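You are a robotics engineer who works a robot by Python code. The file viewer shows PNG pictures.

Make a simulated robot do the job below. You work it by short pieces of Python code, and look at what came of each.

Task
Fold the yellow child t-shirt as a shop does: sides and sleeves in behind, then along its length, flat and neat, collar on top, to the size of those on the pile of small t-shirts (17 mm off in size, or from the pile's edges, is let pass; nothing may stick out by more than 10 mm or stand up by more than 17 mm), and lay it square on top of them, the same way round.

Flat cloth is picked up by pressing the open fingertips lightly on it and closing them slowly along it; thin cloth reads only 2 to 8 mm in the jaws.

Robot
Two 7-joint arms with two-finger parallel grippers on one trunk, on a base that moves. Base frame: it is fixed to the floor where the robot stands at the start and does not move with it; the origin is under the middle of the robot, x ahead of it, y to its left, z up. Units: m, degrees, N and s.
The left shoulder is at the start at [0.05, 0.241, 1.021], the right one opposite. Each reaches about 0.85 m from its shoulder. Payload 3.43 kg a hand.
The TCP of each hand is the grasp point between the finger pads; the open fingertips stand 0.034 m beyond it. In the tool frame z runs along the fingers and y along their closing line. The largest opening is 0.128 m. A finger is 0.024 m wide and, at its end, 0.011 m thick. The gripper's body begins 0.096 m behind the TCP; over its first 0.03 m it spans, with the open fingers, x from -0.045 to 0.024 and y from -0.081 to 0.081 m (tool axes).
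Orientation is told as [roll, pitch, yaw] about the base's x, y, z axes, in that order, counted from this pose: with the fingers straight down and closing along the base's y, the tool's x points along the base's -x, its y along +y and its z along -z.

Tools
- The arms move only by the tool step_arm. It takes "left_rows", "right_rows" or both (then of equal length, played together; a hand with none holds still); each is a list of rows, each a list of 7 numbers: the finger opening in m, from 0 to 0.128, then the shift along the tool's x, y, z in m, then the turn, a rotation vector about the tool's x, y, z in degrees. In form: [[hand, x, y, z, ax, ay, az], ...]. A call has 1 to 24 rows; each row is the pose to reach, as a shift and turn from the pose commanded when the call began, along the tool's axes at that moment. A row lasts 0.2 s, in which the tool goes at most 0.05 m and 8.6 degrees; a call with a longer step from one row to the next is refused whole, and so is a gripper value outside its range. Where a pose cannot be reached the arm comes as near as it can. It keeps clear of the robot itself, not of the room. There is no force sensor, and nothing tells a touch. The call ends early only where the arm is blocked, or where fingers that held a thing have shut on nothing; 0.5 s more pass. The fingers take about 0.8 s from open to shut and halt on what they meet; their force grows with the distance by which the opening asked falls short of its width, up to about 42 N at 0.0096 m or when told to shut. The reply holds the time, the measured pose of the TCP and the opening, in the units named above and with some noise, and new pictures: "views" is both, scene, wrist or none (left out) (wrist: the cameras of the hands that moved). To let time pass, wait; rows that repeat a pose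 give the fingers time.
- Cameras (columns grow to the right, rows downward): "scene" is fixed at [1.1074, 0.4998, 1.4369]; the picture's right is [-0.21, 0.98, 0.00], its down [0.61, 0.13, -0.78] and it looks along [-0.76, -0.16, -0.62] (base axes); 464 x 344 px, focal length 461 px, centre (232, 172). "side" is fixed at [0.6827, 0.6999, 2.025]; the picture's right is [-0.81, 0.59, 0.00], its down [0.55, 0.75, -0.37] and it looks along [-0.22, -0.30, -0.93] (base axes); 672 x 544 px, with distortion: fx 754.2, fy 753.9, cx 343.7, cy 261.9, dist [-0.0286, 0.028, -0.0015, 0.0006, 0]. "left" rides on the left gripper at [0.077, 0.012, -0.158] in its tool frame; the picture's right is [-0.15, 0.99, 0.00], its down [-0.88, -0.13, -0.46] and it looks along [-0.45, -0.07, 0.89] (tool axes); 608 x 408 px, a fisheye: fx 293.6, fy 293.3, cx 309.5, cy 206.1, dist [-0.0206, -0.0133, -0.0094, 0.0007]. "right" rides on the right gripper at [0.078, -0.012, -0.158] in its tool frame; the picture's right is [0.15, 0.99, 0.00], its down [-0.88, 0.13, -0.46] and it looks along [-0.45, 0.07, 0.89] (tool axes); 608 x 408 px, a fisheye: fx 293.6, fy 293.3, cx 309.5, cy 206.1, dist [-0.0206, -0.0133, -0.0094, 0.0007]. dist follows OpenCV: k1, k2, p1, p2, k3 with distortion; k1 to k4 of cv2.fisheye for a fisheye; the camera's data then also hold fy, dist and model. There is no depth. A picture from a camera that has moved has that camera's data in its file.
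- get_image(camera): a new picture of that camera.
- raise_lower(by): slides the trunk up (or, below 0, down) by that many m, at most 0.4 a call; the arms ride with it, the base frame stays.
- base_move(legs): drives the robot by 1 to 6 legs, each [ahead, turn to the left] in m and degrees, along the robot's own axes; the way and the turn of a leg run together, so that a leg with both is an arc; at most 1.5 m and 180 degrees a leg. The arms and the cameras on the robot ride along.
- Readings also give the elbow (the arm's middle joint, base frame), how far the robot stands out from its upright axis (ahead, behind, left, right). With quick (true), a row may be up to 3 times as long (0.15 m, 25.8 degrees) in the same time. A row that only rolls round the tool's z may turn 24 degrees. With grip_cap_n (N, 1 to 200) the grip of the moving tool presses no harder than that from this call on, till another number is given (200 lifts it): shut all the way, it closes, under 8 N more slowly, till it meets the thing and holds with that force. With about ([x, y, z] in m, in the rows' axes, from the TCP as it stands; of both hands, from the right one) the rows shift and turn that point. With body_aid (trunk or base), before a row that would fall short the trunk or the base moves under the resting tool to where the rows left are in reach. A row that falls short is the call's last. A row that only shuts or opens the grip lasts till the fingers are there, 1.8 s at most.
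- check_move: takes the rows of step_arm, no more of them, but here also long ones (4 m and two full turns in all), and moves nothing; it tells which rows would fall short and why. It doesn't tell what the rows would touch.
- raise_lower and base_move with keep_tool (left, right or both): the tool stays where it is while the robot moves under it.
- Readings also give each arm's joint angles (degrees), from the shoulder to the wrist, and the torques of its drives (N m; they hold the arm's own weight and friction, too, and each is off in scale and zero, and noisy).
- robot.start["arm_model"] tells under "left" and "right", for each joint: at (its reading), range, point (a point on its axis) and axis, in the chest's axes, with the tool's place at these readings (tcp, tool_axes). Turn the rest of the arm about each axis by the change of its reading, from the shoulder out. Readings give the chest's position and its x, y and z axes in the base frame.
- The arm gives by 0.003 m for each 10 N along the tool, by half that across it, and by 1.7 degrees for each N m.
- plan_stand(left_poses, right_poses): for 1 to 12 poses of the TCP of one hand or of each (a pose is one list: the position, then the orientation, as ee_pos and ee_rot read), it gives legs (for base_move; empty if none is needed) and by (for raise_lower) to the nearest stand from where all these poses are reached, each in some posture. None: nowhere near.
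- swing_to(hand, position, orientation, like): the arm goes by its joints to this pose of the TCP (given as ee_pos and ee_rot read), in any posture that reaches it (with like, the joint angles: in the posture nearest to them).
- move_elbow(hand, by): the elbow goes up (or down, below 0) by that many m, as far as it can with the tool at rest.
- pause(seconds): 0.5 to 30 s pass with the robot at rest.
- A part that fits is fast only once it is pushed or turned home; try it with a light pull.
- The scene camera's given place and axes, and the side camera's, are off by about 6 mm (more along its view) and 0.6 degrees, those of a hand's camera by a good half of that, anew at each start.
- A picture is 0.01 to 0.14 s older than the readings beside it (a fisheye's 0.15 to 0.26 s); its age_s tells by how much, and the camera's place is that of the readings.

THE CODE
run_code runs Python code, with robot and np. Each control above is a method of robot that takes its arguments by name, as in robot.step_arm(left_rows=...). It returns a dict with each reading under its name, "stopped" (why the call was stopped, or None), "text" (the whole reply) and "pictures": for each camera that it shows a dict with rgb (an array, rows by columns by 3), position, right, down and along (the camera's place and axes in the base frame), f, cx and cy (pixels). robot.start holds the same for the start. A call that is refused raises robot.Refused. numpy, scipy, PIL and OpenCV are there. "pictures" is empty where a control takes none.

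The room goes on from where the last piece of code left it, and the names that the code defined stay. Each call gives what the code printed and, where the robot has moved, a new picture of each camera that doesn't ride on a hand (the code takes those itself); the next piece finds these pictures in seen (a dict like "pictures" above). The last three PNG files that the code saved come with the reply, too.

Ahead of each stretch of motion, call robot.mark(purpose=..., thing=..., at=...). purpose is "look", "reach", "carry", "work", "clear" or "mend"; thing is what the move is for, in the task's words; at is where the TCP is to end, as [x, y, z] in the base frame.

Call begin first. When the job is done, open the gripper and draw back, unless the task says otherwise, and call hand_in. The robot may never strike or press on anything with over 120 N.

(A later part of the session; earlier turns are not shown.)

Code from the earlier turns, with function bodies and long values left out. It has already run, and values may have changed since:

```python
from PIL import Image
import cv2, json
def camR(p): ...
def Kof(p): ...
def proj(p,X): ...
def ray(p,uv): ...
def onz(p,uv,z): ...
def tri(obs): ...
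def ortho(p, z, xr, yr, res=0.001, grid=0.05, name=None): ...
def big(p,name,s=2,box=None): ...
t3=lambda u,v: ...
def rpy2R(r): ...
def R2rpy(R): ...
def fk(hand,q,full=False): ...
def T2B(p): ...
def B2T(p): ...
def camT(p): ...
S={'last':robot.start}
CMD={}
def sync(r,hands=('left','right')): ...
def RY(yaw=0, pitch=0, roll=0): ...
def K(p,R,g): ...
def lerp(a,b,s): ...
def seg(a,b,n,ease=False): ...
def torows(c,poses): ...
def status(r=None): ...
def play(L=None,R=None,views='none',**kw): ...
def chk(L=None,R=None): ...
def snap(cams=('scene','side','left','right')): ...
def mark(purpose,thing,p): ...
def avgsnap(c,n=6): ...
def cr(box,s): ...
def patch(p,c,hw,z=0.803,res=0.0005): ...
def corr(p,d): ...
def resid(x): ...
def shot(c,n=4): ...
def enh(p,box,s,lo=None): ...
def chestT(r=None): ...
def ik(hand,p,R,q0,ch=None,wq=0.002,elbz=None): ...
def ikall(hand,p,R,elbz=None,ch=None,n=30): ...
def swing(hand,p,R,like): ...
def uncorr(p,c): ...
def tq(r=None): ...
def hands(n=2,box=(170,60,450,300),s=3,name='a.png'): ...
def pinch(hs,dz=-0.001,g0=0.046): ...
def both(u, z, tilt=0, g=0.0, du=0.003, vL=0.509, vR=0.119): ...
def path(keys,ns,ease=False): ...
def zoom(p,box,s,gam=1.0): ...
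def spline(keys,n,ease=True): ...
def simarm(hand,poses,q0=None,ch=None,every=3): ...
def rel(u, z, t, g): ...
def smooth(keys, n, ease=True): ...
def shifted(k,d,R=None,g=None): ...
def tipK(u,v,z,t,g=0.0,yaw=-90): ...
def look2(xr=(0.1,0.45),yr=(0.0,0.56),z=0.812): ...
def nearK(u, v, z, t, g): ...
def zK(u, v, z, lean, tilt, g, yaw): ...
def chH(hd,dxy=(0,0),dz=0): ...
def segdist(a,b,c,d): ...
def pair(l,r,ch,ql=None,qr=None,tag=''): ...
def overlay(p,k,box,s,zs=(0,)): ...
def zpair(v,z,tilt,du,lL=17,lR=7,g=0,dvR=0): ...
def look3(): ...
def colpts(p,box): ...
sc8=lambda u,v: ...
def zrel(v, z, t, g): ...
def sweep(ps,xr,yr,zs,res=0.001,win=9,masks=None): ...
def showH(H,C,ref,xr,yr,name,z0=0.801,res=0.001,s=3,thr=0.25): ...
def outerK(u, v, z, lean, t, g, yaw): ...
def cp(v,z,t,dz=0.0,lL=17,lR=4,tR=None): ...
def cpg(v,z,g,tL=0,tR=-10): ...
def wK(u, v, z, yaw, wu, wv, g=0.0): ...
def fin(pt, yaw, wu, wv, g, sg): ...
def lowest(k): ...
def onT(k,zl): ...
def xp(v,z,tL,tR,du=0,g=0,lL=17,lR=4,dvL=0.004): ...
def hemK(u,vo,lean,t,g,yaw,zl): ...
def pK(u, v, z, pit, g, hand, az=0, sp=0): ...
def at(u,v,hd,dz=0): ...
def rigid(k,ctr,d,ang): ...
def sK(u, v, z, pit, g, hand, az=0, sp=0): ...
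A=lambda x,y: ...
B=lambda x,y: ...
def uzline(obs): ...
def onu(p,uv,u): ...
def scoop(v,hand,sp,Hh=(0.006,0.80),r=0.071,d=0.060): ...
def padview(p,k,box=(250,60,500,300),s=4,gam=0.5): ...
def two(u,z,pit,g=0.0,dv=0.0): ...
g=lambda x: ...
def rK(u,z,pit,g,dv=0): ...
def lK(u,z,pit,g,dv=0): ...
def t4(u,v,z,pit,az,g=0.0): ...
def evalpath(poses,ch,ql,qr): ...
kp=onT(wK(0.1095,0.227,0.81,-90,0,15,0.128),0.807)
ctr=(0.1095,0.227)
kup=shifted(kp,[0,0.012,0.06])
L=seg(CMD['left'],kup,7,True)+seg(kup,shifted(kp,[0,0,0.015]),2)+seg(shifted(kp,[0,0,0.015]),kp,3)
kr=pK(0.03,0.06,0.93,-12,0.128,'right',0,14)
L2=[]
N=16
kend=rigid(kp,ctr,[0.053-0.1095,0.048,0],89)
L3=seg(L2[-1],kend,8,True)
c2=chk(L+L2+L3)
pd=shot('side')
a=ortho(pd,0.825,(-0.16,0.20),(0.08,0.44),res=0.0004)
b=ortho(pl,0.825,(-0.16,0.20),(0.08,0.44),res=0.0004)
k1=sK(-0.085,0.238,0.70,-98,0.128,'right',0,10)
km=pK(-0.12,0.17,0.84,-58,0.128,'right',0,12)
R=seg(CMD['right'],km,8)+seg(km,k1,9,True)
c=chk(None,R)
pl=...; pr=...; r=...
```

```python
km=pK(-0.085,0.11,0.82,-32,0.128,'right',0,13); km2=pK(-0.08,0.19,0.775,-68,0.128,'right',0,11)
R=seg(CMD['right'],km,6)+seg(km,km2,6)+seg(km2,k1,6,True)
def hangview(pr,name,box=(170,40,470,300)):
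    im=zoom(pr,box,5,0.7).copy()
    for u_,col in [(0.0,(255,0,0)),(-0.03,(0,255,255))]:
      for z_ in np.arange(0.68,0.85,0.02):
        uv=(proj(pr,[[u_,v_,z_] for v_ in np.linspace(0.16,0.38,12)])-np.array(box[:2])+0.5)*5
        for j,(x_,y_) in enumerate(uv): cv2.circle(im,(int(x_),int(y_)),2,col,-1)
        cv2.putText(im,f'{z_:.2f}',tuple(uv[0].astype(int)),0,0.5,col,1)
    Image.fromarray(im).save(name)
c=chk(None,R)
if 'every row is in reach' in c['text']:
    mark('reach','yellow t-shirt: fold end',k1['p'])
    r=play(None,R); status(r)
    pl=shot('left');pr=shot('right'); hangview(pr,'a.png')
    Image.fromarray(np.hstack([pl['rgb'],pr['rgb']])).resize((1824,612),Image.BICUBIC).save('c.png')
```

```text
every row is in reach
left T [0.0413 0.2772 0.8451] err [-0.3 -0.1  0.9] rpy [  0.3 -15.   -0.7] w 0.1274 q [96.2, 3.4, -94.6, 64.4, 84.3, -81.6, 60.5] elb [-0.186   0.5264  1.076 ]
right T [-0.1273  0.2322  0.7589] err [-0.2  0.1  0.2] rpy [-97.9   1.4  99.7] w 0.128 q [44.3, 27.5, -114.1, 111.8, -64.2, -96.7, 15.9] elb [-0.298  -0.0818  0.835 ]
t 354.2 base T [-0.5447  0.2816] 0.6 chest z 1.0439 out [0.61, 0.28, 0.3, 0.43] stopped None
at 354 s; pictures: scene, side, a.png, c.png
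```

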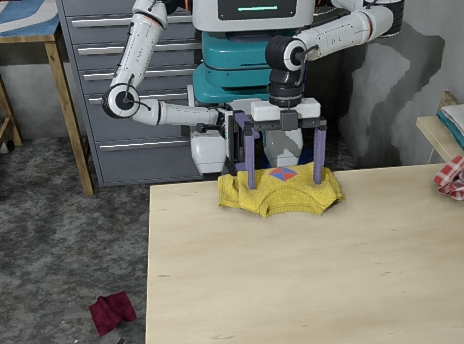

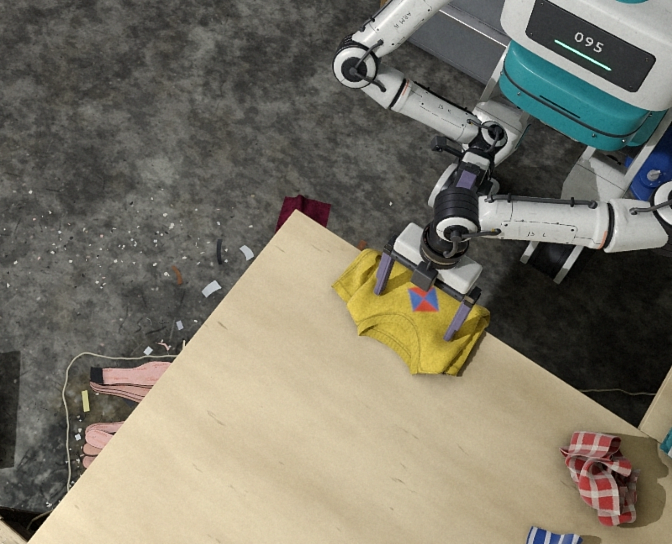

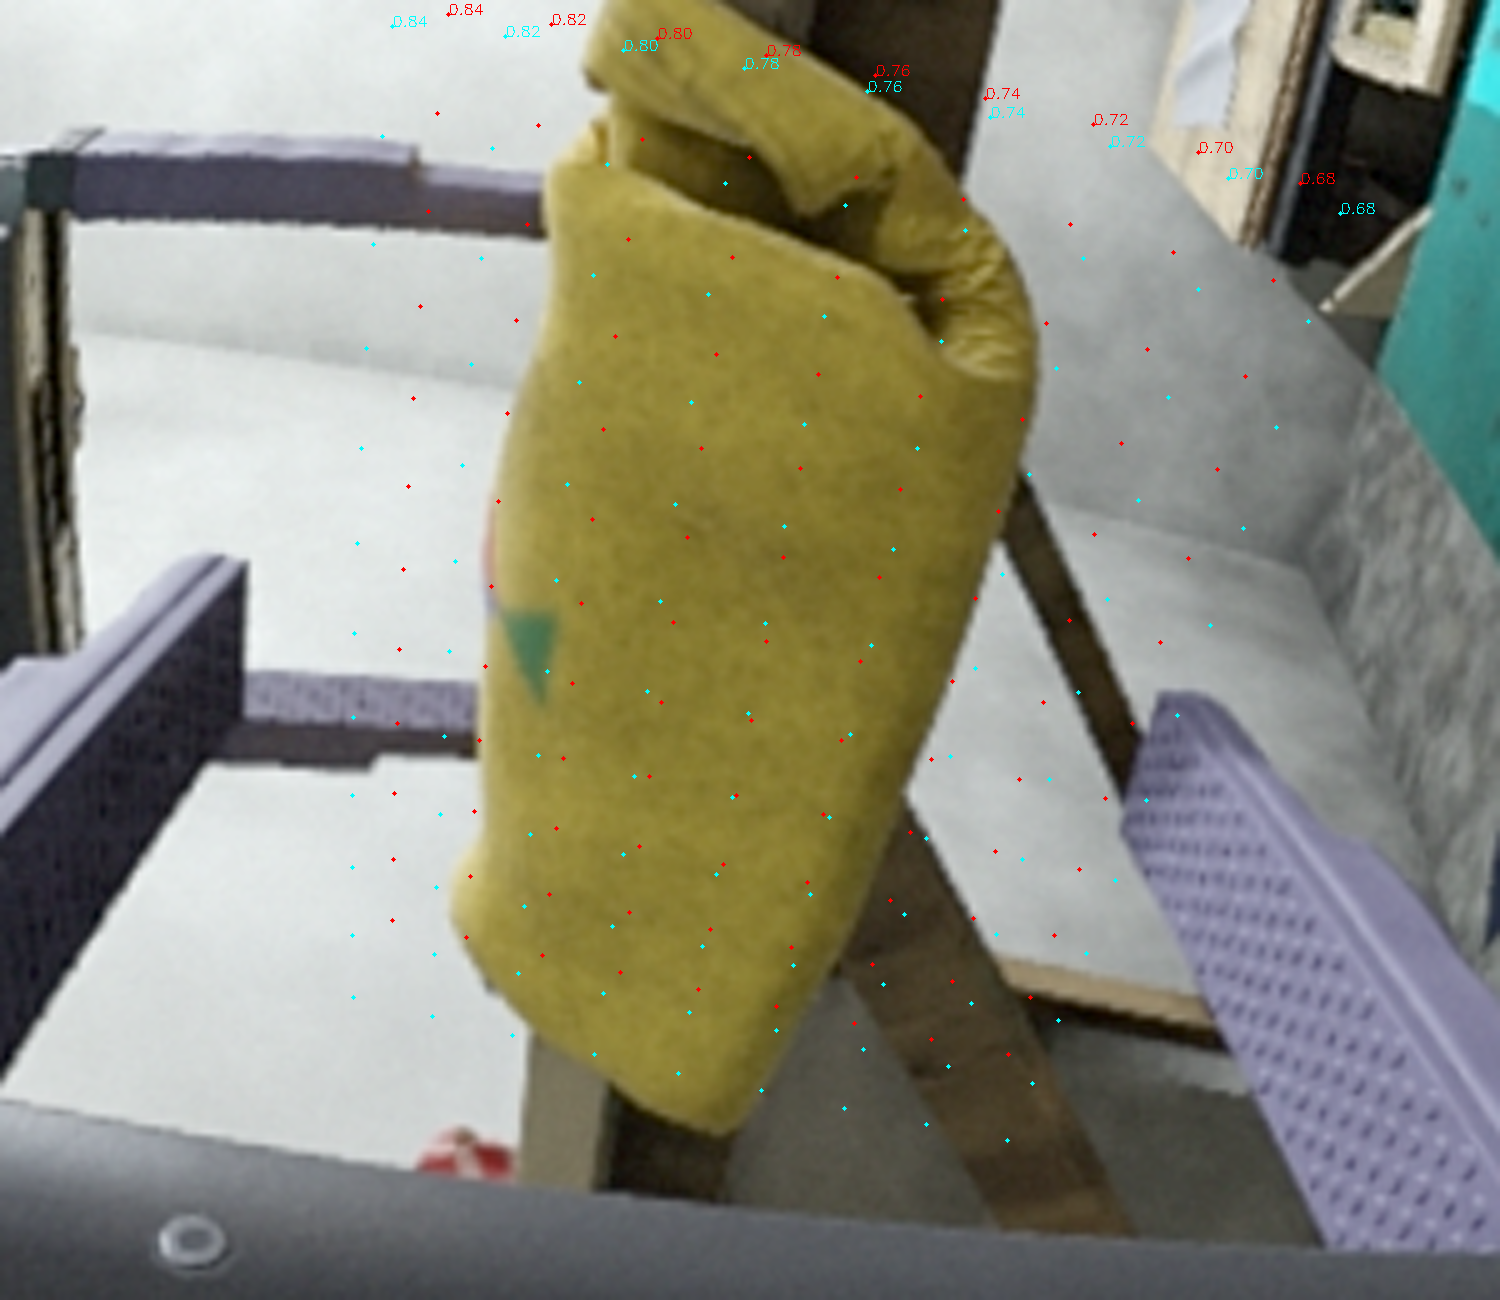

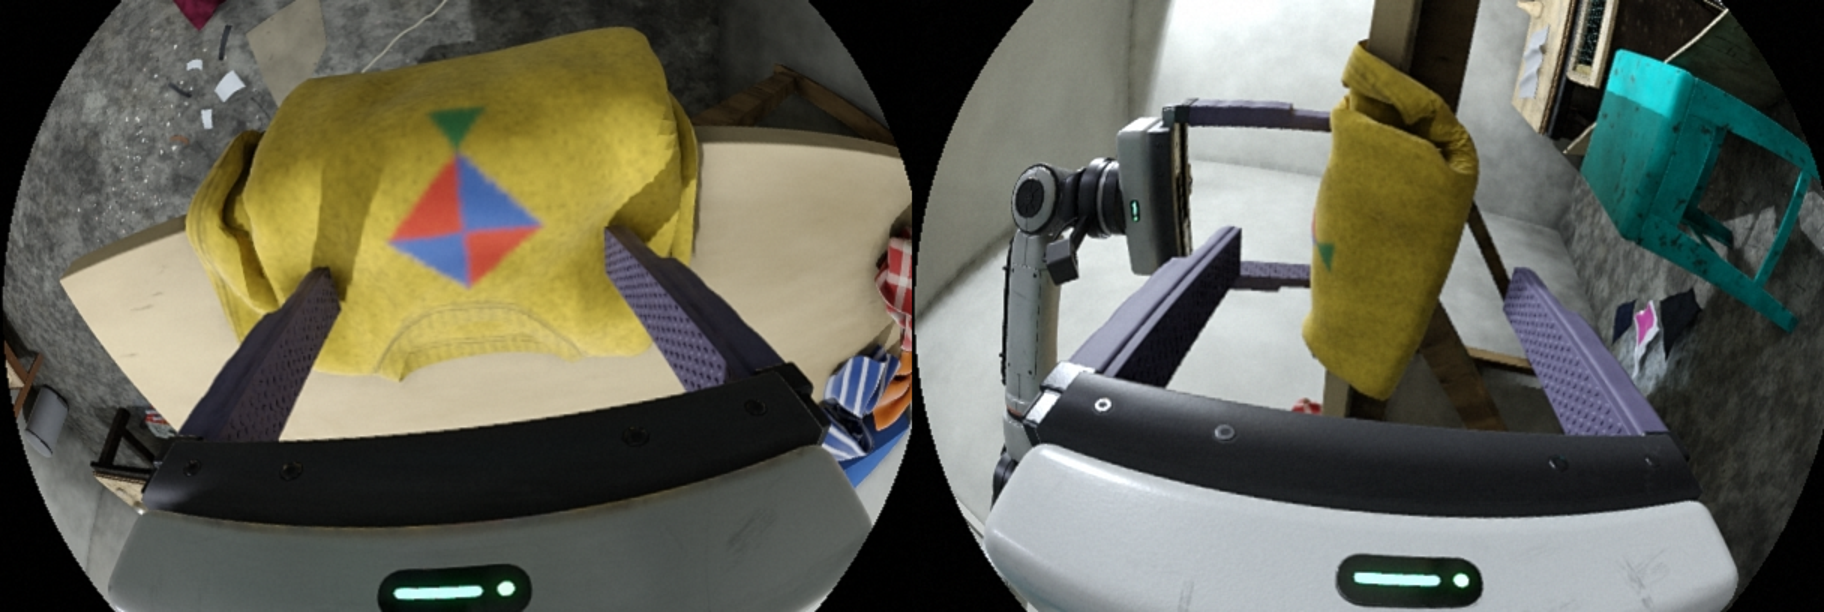

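```python
def scoop2(v,hand,sp,Hh=(0.006,0.80),r=0.082,d=0.070,tab=None):
    out=[]
    for ph,al,g_ in tab or [(15,12,0.126),(25,12,0.12),(35,12,0.112),(45,11,0.102),(55,10,0.09),(65,8,0.078),(77,5,0.066),(90,2,0.054)]:
        E=np.array(Hh)+r*np.array([-np.sin(np.radians(ph)),-np.cos(np.radians(ph))]); t=E+d*np.array([np.cos(np.radians(al)),np.sin(np.radians(al))])
        out.append(sK(t[0],v,t[1],-90-al,g_,hand,0,sp))
    return out
kin=sK(0.056,0.24,0.727,-102,0.128,'right',0,10)
R=seg(CMD['right'],kin,7,True)+scoop2(0.24,'right',10)+[sK(-0.009,0.24,0.803,-91,0.046,'right',0,10)]
c=chk(None,R)
if 'every row is in reach' in c['text']:
    mark('reach','yellow t-shirt: fold end',R[-1]['p'])
    r=play(None,R); status(r)
    pl=shot('left');pr=shot('right')
    Image.fromarray(padview(pr,CMD['right'],(200,60,450,300),5,0.6)).save('a.png')
    Image.fromarray(np.hstack([pl['rgb'],pr['rgb']])).resize((1824,612),Image.BICUBIC).save('c.png')
```

```text
every row is in reach
left T [0.0413 0.2773 0.845 ] err [-0.3  0.   0.8] rpy [  0.3 -15.   -0.7] w 0.1274 q [96.4, 3.4, -94.6, 64.3, 84.4, -81.7, 60.5] elb [-0.187   0.5268  1.075 ]
right T [-0.0433  0.2345  0.8248] err [-0.4  0.4 -0.6] rpy [-91.1   0.2 100.1] w 0.101 q [57.3, 31.3, -103.8, 119.0, -42.0, -86.0, 10.9] elb [-0.2604 -0.0987  0.89  ]
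t 357.9 base T [-0.5447  0.2816] 0.6 chest z 1.0426 out [0.61, 0.28, 0.3, 0.45] stopped None
at 358 s; pictures: scene, side, a.png, c.png
```

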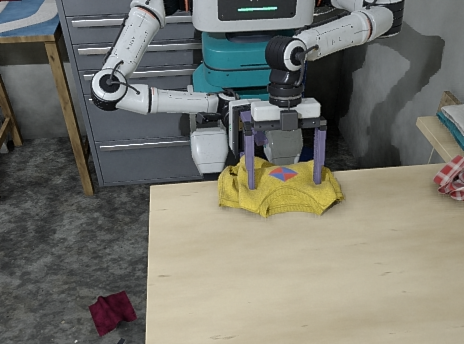

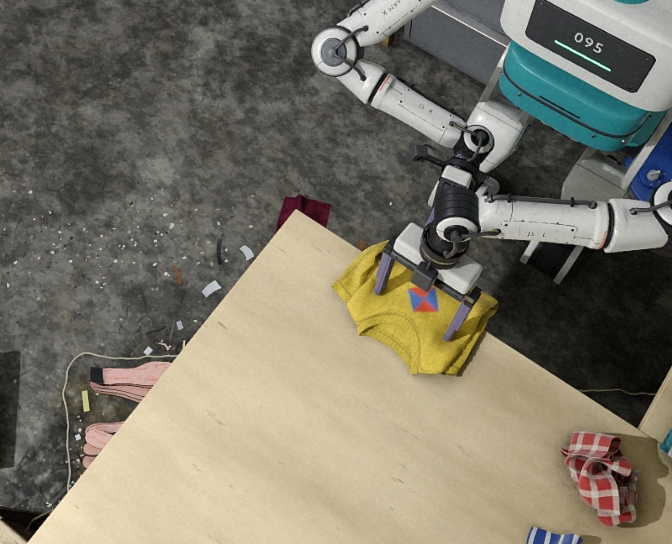

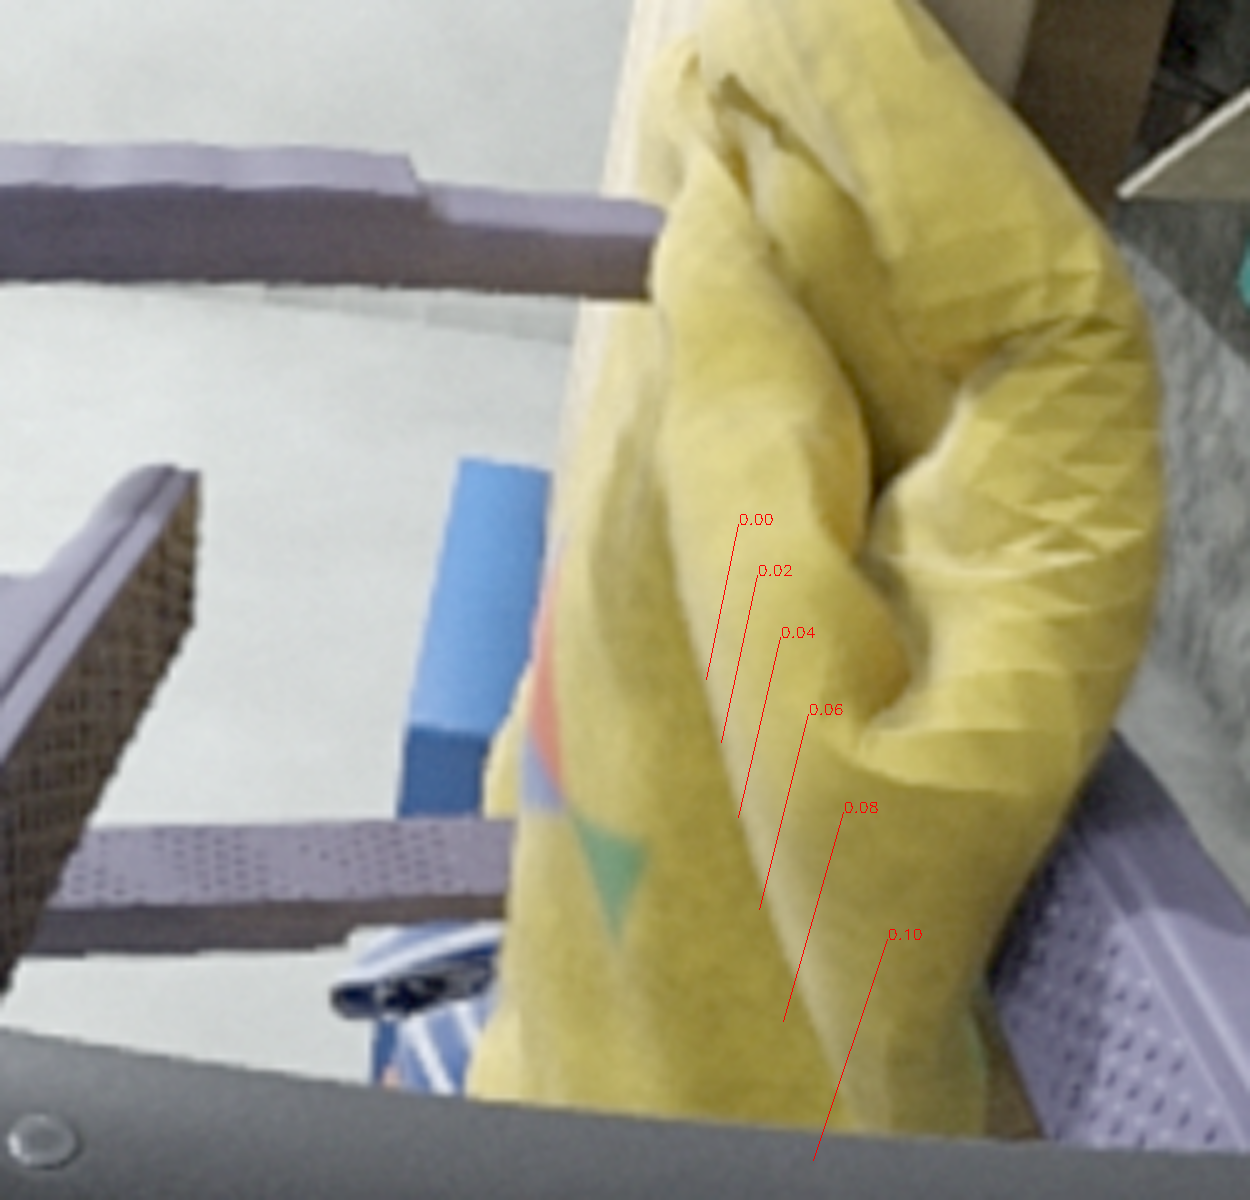

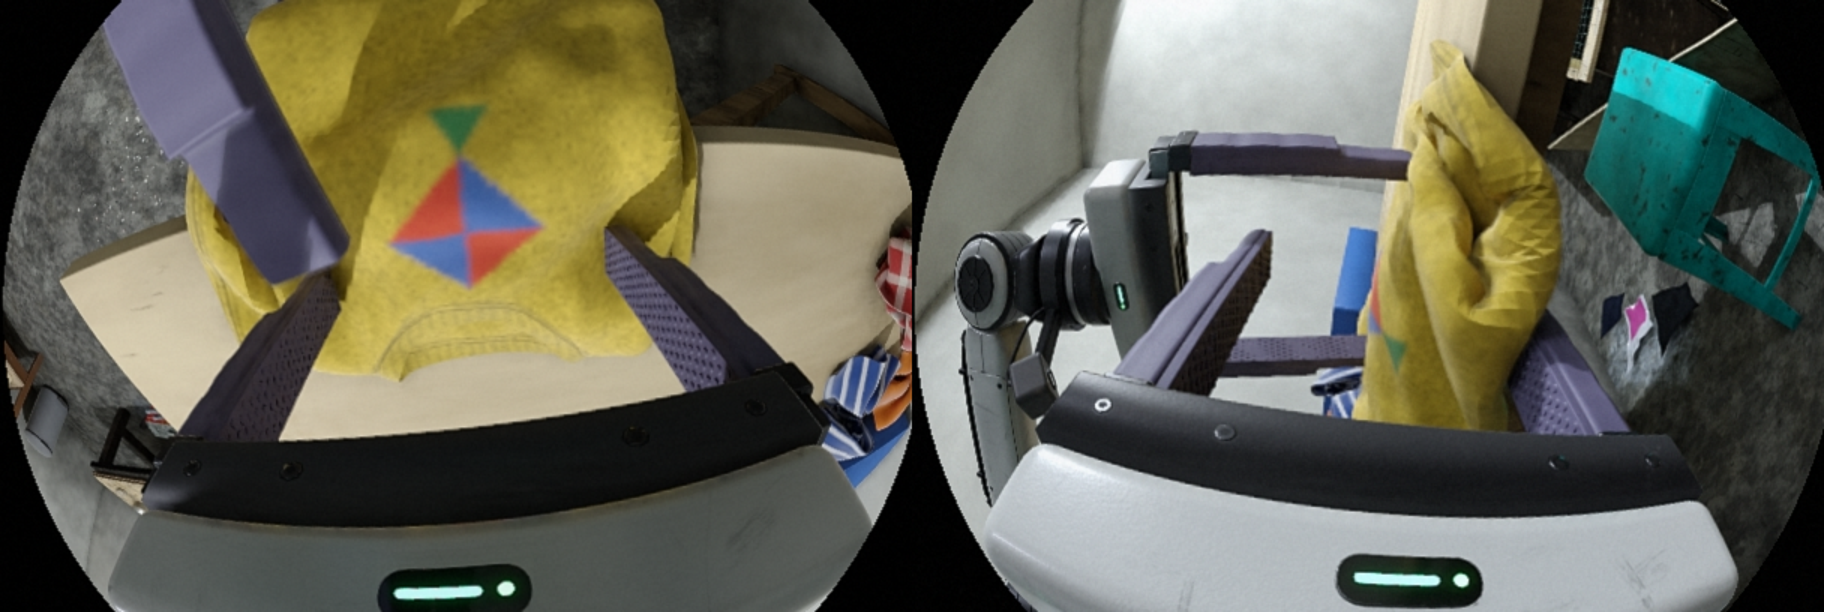

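```python
kc=pK(-0.011,0.24,0.813,-91,0.0,'right',0,10)
R=seg(shifted(CMD['right'],[0,0,0],g=0.0),kc,6)
mark('reach','yellow t-shirt: grasp the fold end',kc['p'])
r=play(None,R,grip_cap_n=10); status(r)
pl=shot('left');pr=shot('right'); pd=shot('side')
Image.fromarray(padview(pr,CMD['right'],(200,60,450,300),5,0.6)).save('a.png')
Image.fromarray(np.hstack([pl['rgb'],pr['rgb']])).resize((1824,612),Image.BICUBIC).save('c.png')
```

```text
left T [0.0413 0.2773 0.845 ] err [-0.3  0.   0.8] rpy [  0.3 -15.   -0.7] w 0.1274 q [96.4, 3.4, -94.6, 64.3, 84.4, -81.7, 60.5] elb [-0.187   0.5268  1.075 ]
right T [-0.0444  0.2342  0.8123] err [ 0.1  0.1 -0.1] rpy [-91.2   0.2 100. ] w 0.0683 q [55.9, 30.9, -104.5, 117.2, -43.9, -85.7, 12.2] elb [-0.2642 -0.0974  0.884 ]
t 360.0 base T [-0.5447  0.2816] 0.6 chest z 1.0426 out [0.61, 0.28, 0.3, 0.45] stopped None
at 361 s; pictures: scene, side, a.png, c.png
```

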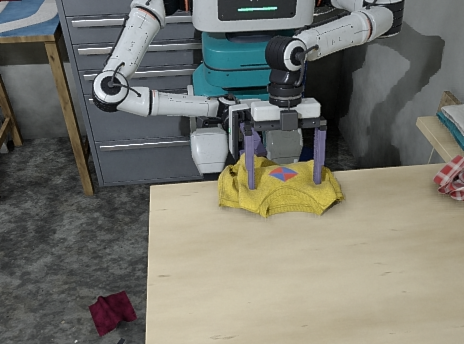

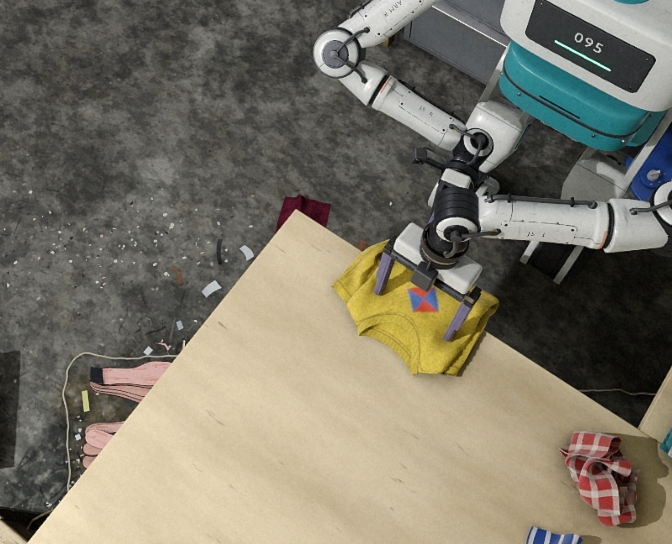

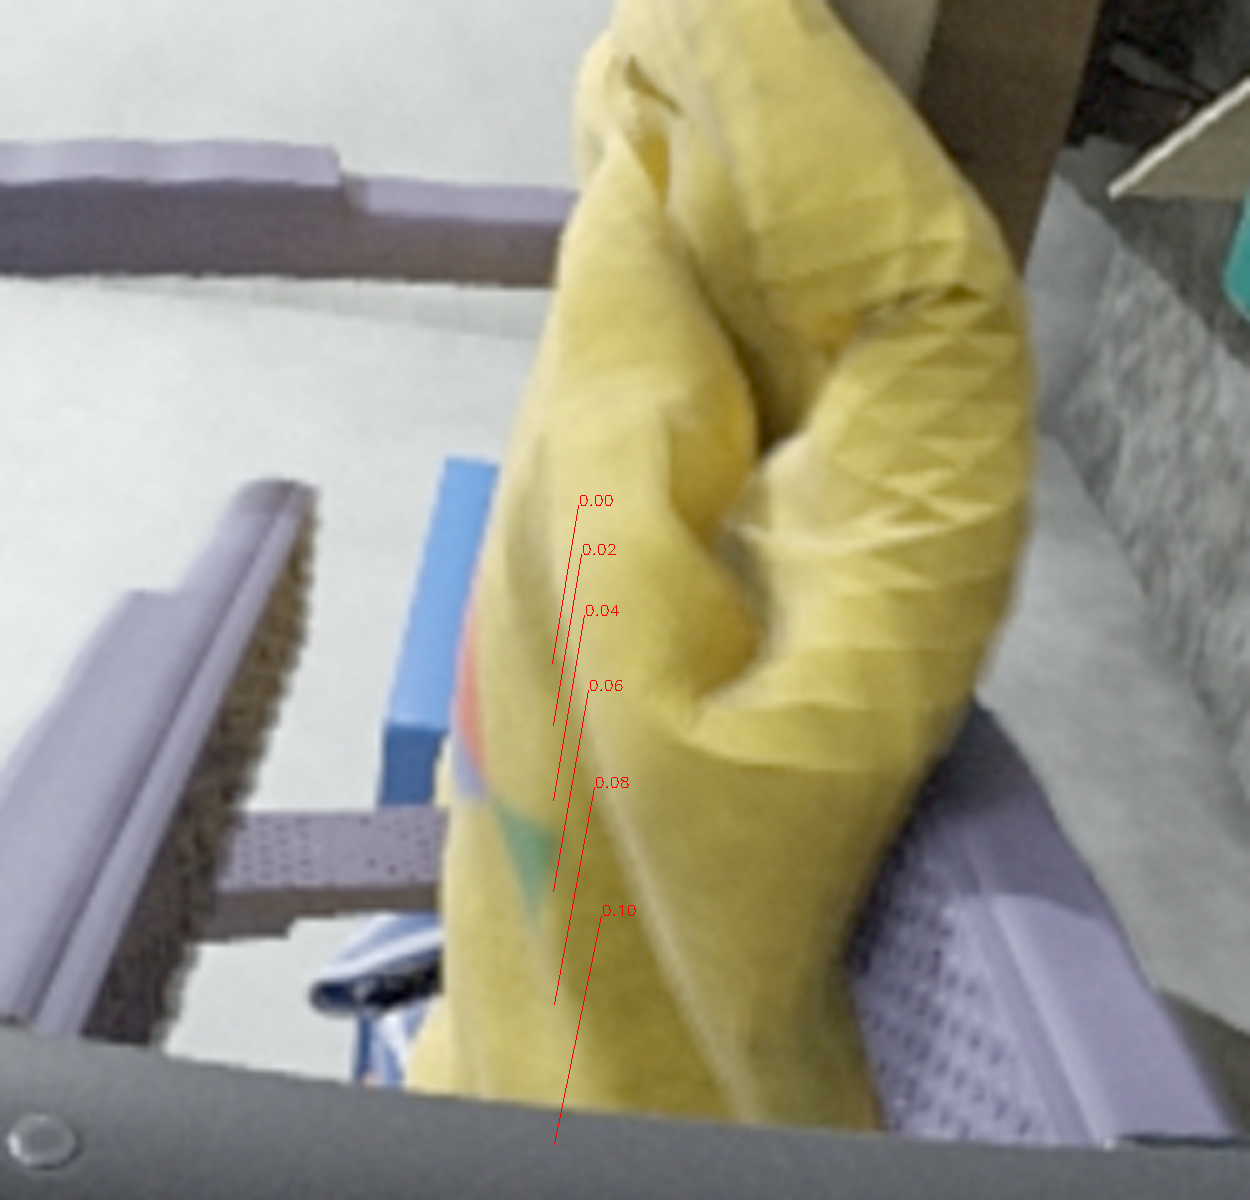

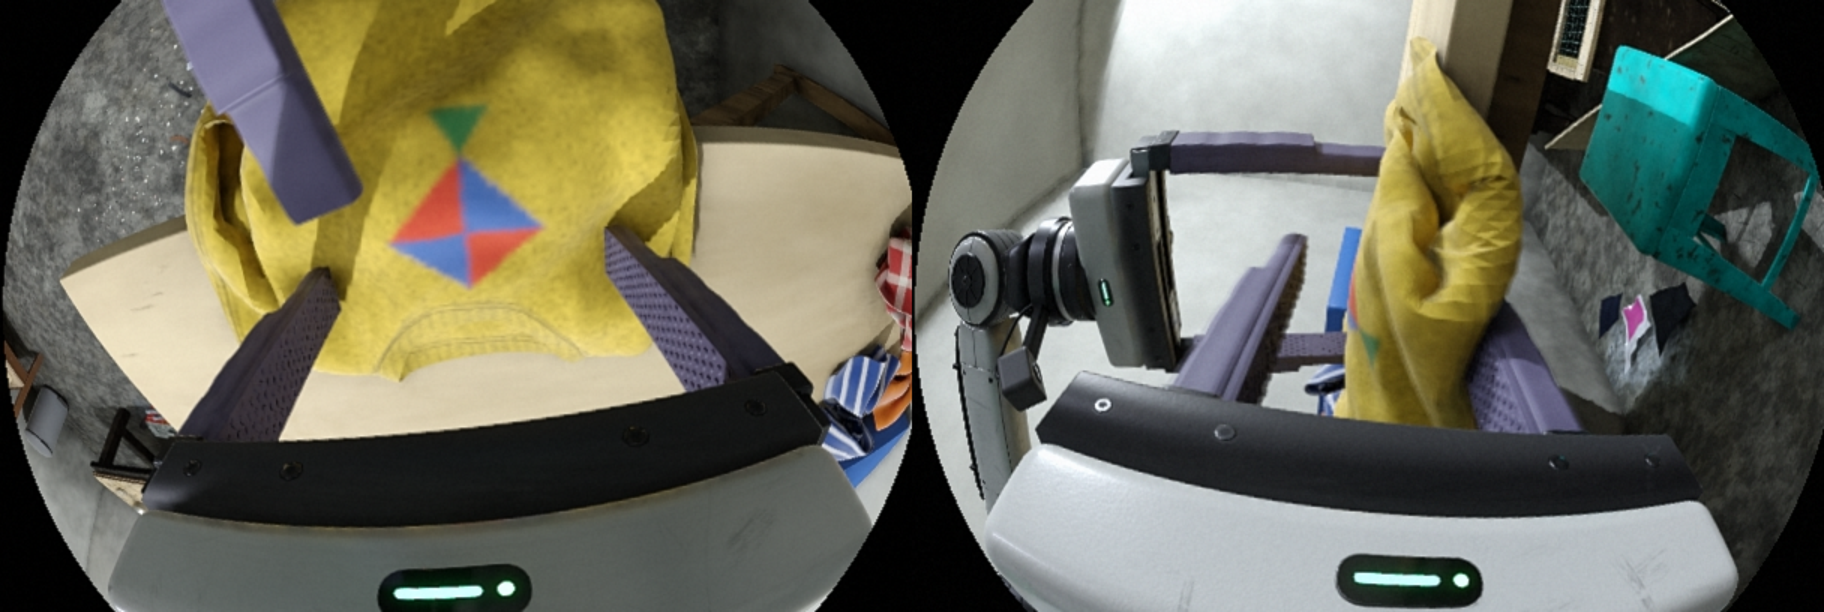

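```python
r=robot.step_arm(right_rows=[[0.02,0,0,0,0,0,0]],grip_cap_n=200); print(r['right_gripper_width'],r['t'])
r=robot.step_arm(right_rows=[[0.0,0,0,0,0,0,0]],grip_cap_n=10); S['last']=r; status(r)
pl=shot('left');pr=shot('right'); pd=shot('side')
Image.fromarray(padview(pr,CMD['right'],(200,60,450,300),5,0.6)).save('a.png')
Image.fromarray(np.hstack([pl['rgb'],pr['rgb']])).resize((1824,612),Image.BICUBIC).save('c.png')
```

```text
0.0178 363.5
left T [0.0413 0.2773 0.845 ] err [-0.3  0.   0.8] rpy [  0.3 -15.   -0.7] w 0.1274 q [96.4, 3.4, -94.6, 64.3, 84.4, -81.7, 60.5] elb [-0.187   0.5268  1.075 ]
right T [-0.045   0.2341  0.8126] err [-0.5 -0.   0.2] rpy [-91.    0.1 100. ] w 0.0076 q [55.8, 31.0, -104.3, 117.5, -43.6, -85.7, 12.0] elb [-0.2645 -0.0984  0.884 ]
t 364.5 base T [-0.5447  0.2816] 0.6 chest z 1.0426 out [0.61, 0.28, 0.3, 0.45] stopped None
at 365 s; pictures: scene, side, a.png, c.png
```

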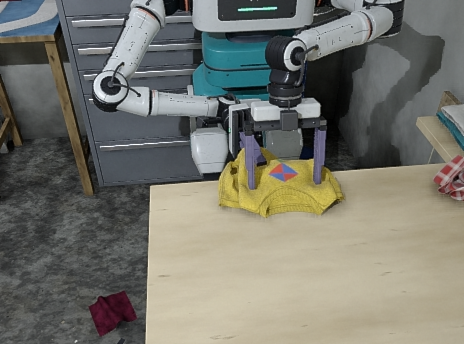

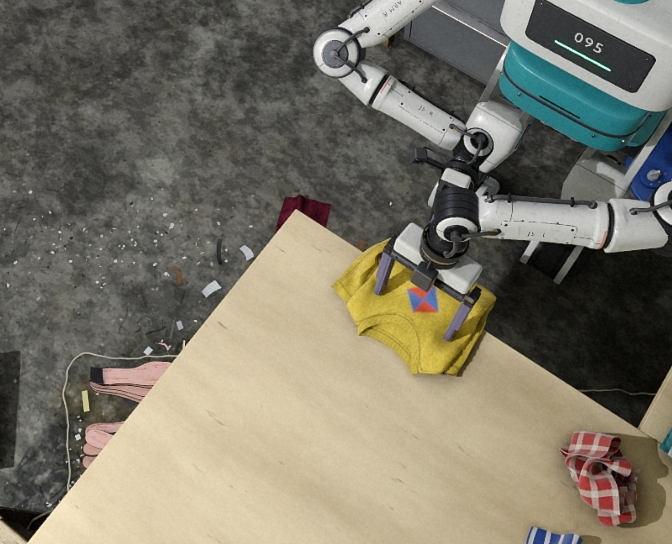

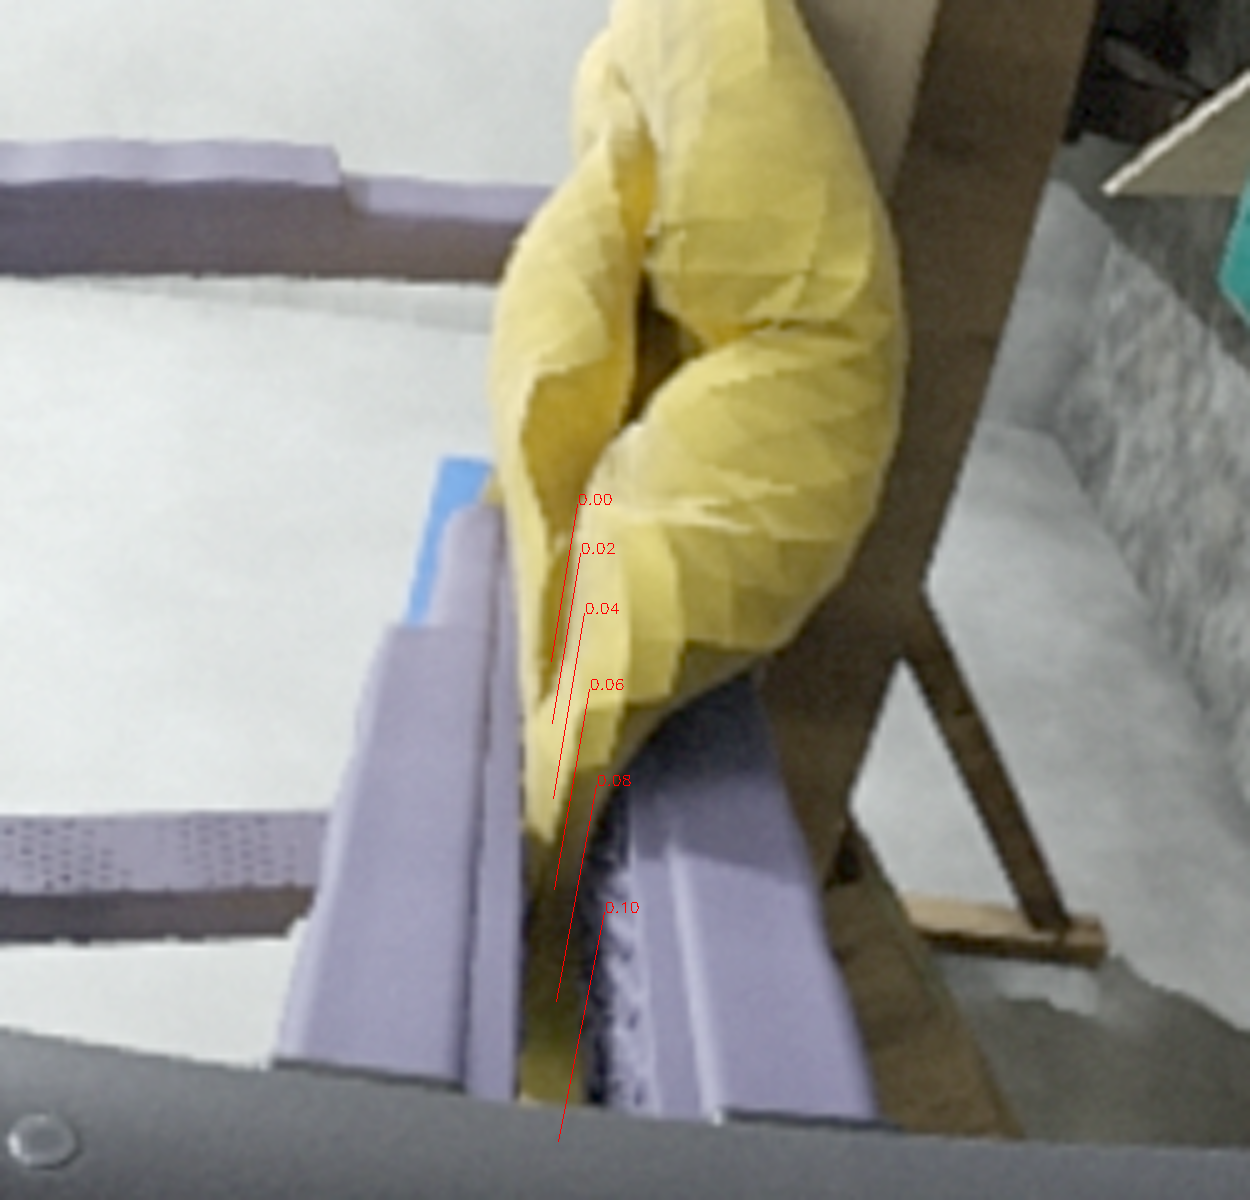

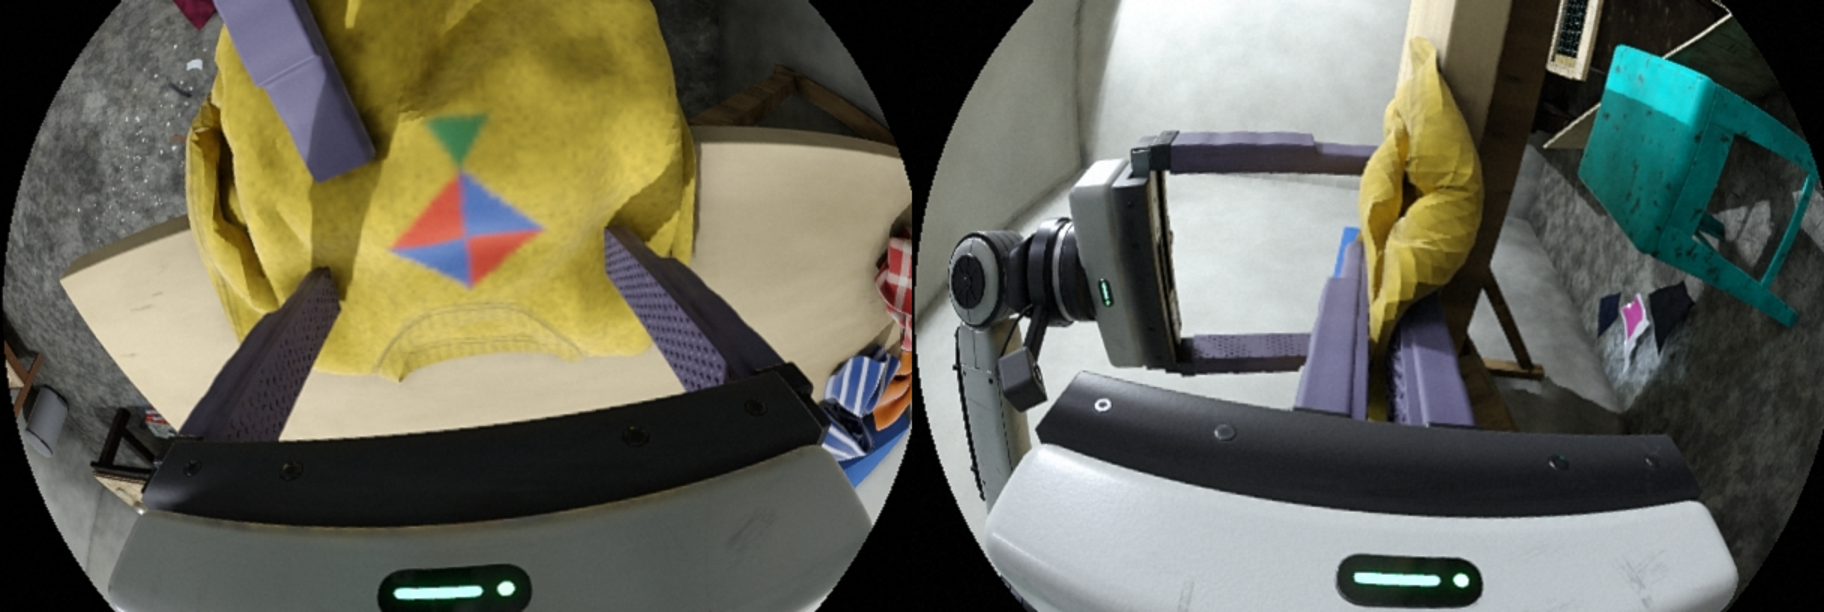

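```python
k0=CMD['left']
ka=shifted(k0,[-0.01,0.02,0.075]); kb=pK(-0.07,0.42,0.87,-32,0.128,'left',0,13); kb2=pK(-0.11,0.37,0.80,-68,0.128,'left',0,11)
k1=sK(-0.125,0.322,0.735,-98,0.128,'left',0,10)
L=seg(k0,shifted(k0,[0,0,0.035]),2)+seg(shifted(k0,[0,0,0.035]),kb,12)+seg(kb,kb2,6)+seg(kb2,k1,6,True)
print([round(lowest(k),3) for k in L])
c=chk(L)
if 'every row is in reach' in c['text']:
    mark('reach','yellow t-shirt: fold end',k1['p'])
    r=play(L,grip_cap_n=200); status(r)
    pl=shot('left');pr=shot('right'); pd=shot('side')
    a=ortho(pd,0.815,(-0.16,0.20),(0.08,0.44),res=0.0004); Image.fromarray(g(a)).save('b.png')
    im=zoom(pl,(150,40,450,300),5,0.7).copy()
    for u_,col in [(-0.05,(255,0,0)),(-0.085,(0,255,255))]:
      for z_ in np.arange(0.72,0.85,0.02):
        uv=(proj(pl,[[u_,v_,z_] for v_ in np.linspace(0.38,0.24,8)])-np.array([150,40])+0.5)*5
        for j,(x_,y_) in enumerate(uv): cv2.circle(im,(int(x_),int(y_)),2,col,-1)
        cv2.putText(im,f'{z_:.2f}',tuple(uv[0].astype(int)),0,0.5,col,1)
    Image.fromarray(im).save('a.png')
```

```text
[np.float64(0.826), np.float64(0.843), np.float64(0.841), np.float64(0.84), np.float64(0.838), np.float64(0.836), np.float64(0.835), np.float64(0.833), np.float64(0.831), np.float64(0.83), np.float64(0.829), np.float64(0.828), np.float64(0.828), np.float64(0.828), np.float64(0.809), np.float64(0.792), np.float64(0.775), np.float64(0.759), np.float64(0.744), np.float64(0.73), np.float64(0.728), np.float64(0.726), np.float64(0.724), np.float64(0.724), np.float64(0.724), np.float64(0.724)]
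left hand would fall short: row 16, 17, 18, 19, 20, 21, 22, 23, 24 (row 16: joint 4 at its end (1 is at the shoulder); short by 0.007 m and 2.0 degrees; the last pose is in reach with the trunk moved by 0.15 m; with body_aid the robot looks for a place from which the rows are in reach)
at 365 s; pictures: scene, side
```

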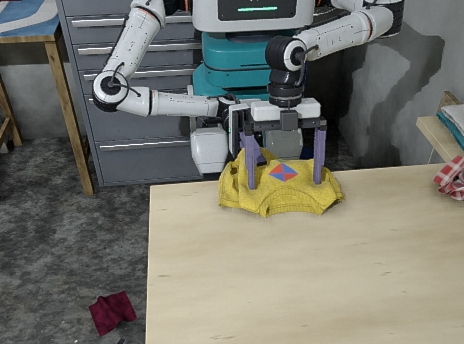

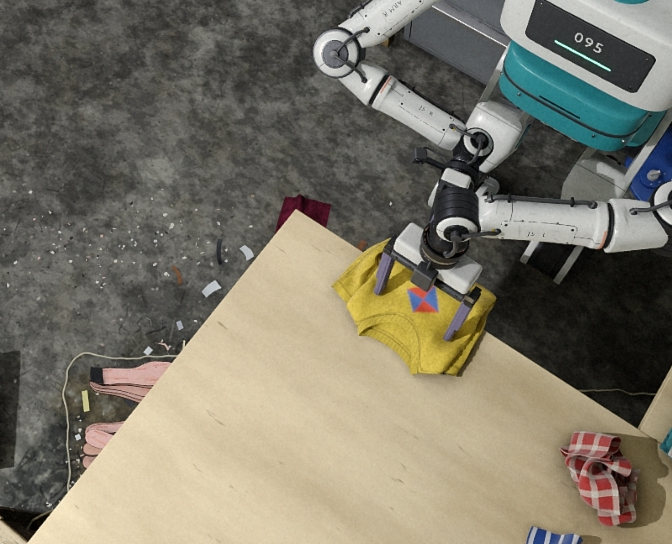

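```python
kb=pK(-0.045,0.43,0.885,-25,0.128,'left',0,13); kb2=pK(-0.06,0.43,0.79,-62,0.128,'left',0,11)
k1=sK(-0.06,0.41,0.722,-98,0.128,'left',0,10)
L=seg(k0,shifted(k0,[0,0,0.05]),2)+seg(shifted(k0,[0,0,0.05]),kb,11)+seg(kb,kb2,6)+seg(kb2,k1,6,True)
print([round(float(lowest(k)),3) for k in L])
def droopview(pl,name):
    im=zoom(pl,(150,40,450,300),5,0.7).copy()
    for u_,col in [(-0.05,(255,0,0)),(-0.085,(0,255,255))]:
      for z_ in np.arange(0.72,0.85,0.02):
        uv=(proj(pl,[[u_,v_,z_] for v_ in np.linspace(0.38,0.24,8)])-np.array([150,40])+0.5)*5
        for j,(x_,y_) in enumerate(uv): cv2.circle(im,(int(x_),int(y_)),2,col,-1)
        cv2.putText(im,f'{z_:.2f}',tuple(uv[0].astype(int)),0,0.5,col,1)
    Image.fromarray(im).save(name)
c=chk(L)
if 'every row is in reach' in c['text']:
    mark('reach','yellow t-shirt: fold end',k1['p'])
    r=play(L,grip_cap_n=200); status(r)
    pl=shot('left');pr=shot('right'); pd=shot('side')
    a=ortho(pd,0.815,(-0.16,0.20),(0.08,0.44),res=0.0004); Image.fromarray(g(a)).save('b.png')
    big(pl,'a.png',3)
```

```text
[0.833, 0.858, 0.857, 0.856, 0.855, 0.854, 0.853, 0.852, 0.851, 0.851, 0.851, 0.851, 0.851, 0.827, 0.805, 0.783, 0.762, 0.742, 0.723, 0.72, 0.716, 0.713, 0.712, 0.711, 0.711]
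every row is in reach
left T [-0.1029  0.4162  0.7805] err [-0.8  0.3 -0.2] rpy [ 98.1   1.3 -99.9] w 0.1274 q [54.1, 41.3, -119.8, 118.7, -63.4, -92.1, 24.5] elb [-0.3047  0.7186  0.893 ]
right T [-0.0448  0.2341  0.8123] err [-0.3  0.  -0.1] rpy [-91.    0.1 100. ] w 0.0076 q [55.7, 30.9, -104.4, 117.2, -43.8, -85.6, 12.2] elb [-0.2651 -0.0971  0.885 ]
t 370.6 base T [-0.5447  0.2816] 0.6 chest z 1.0442 out [0.53, 0.28, 0.5, 0.45] stopped None
at 371 s; pictures: scene, side, b.png, a.png
```

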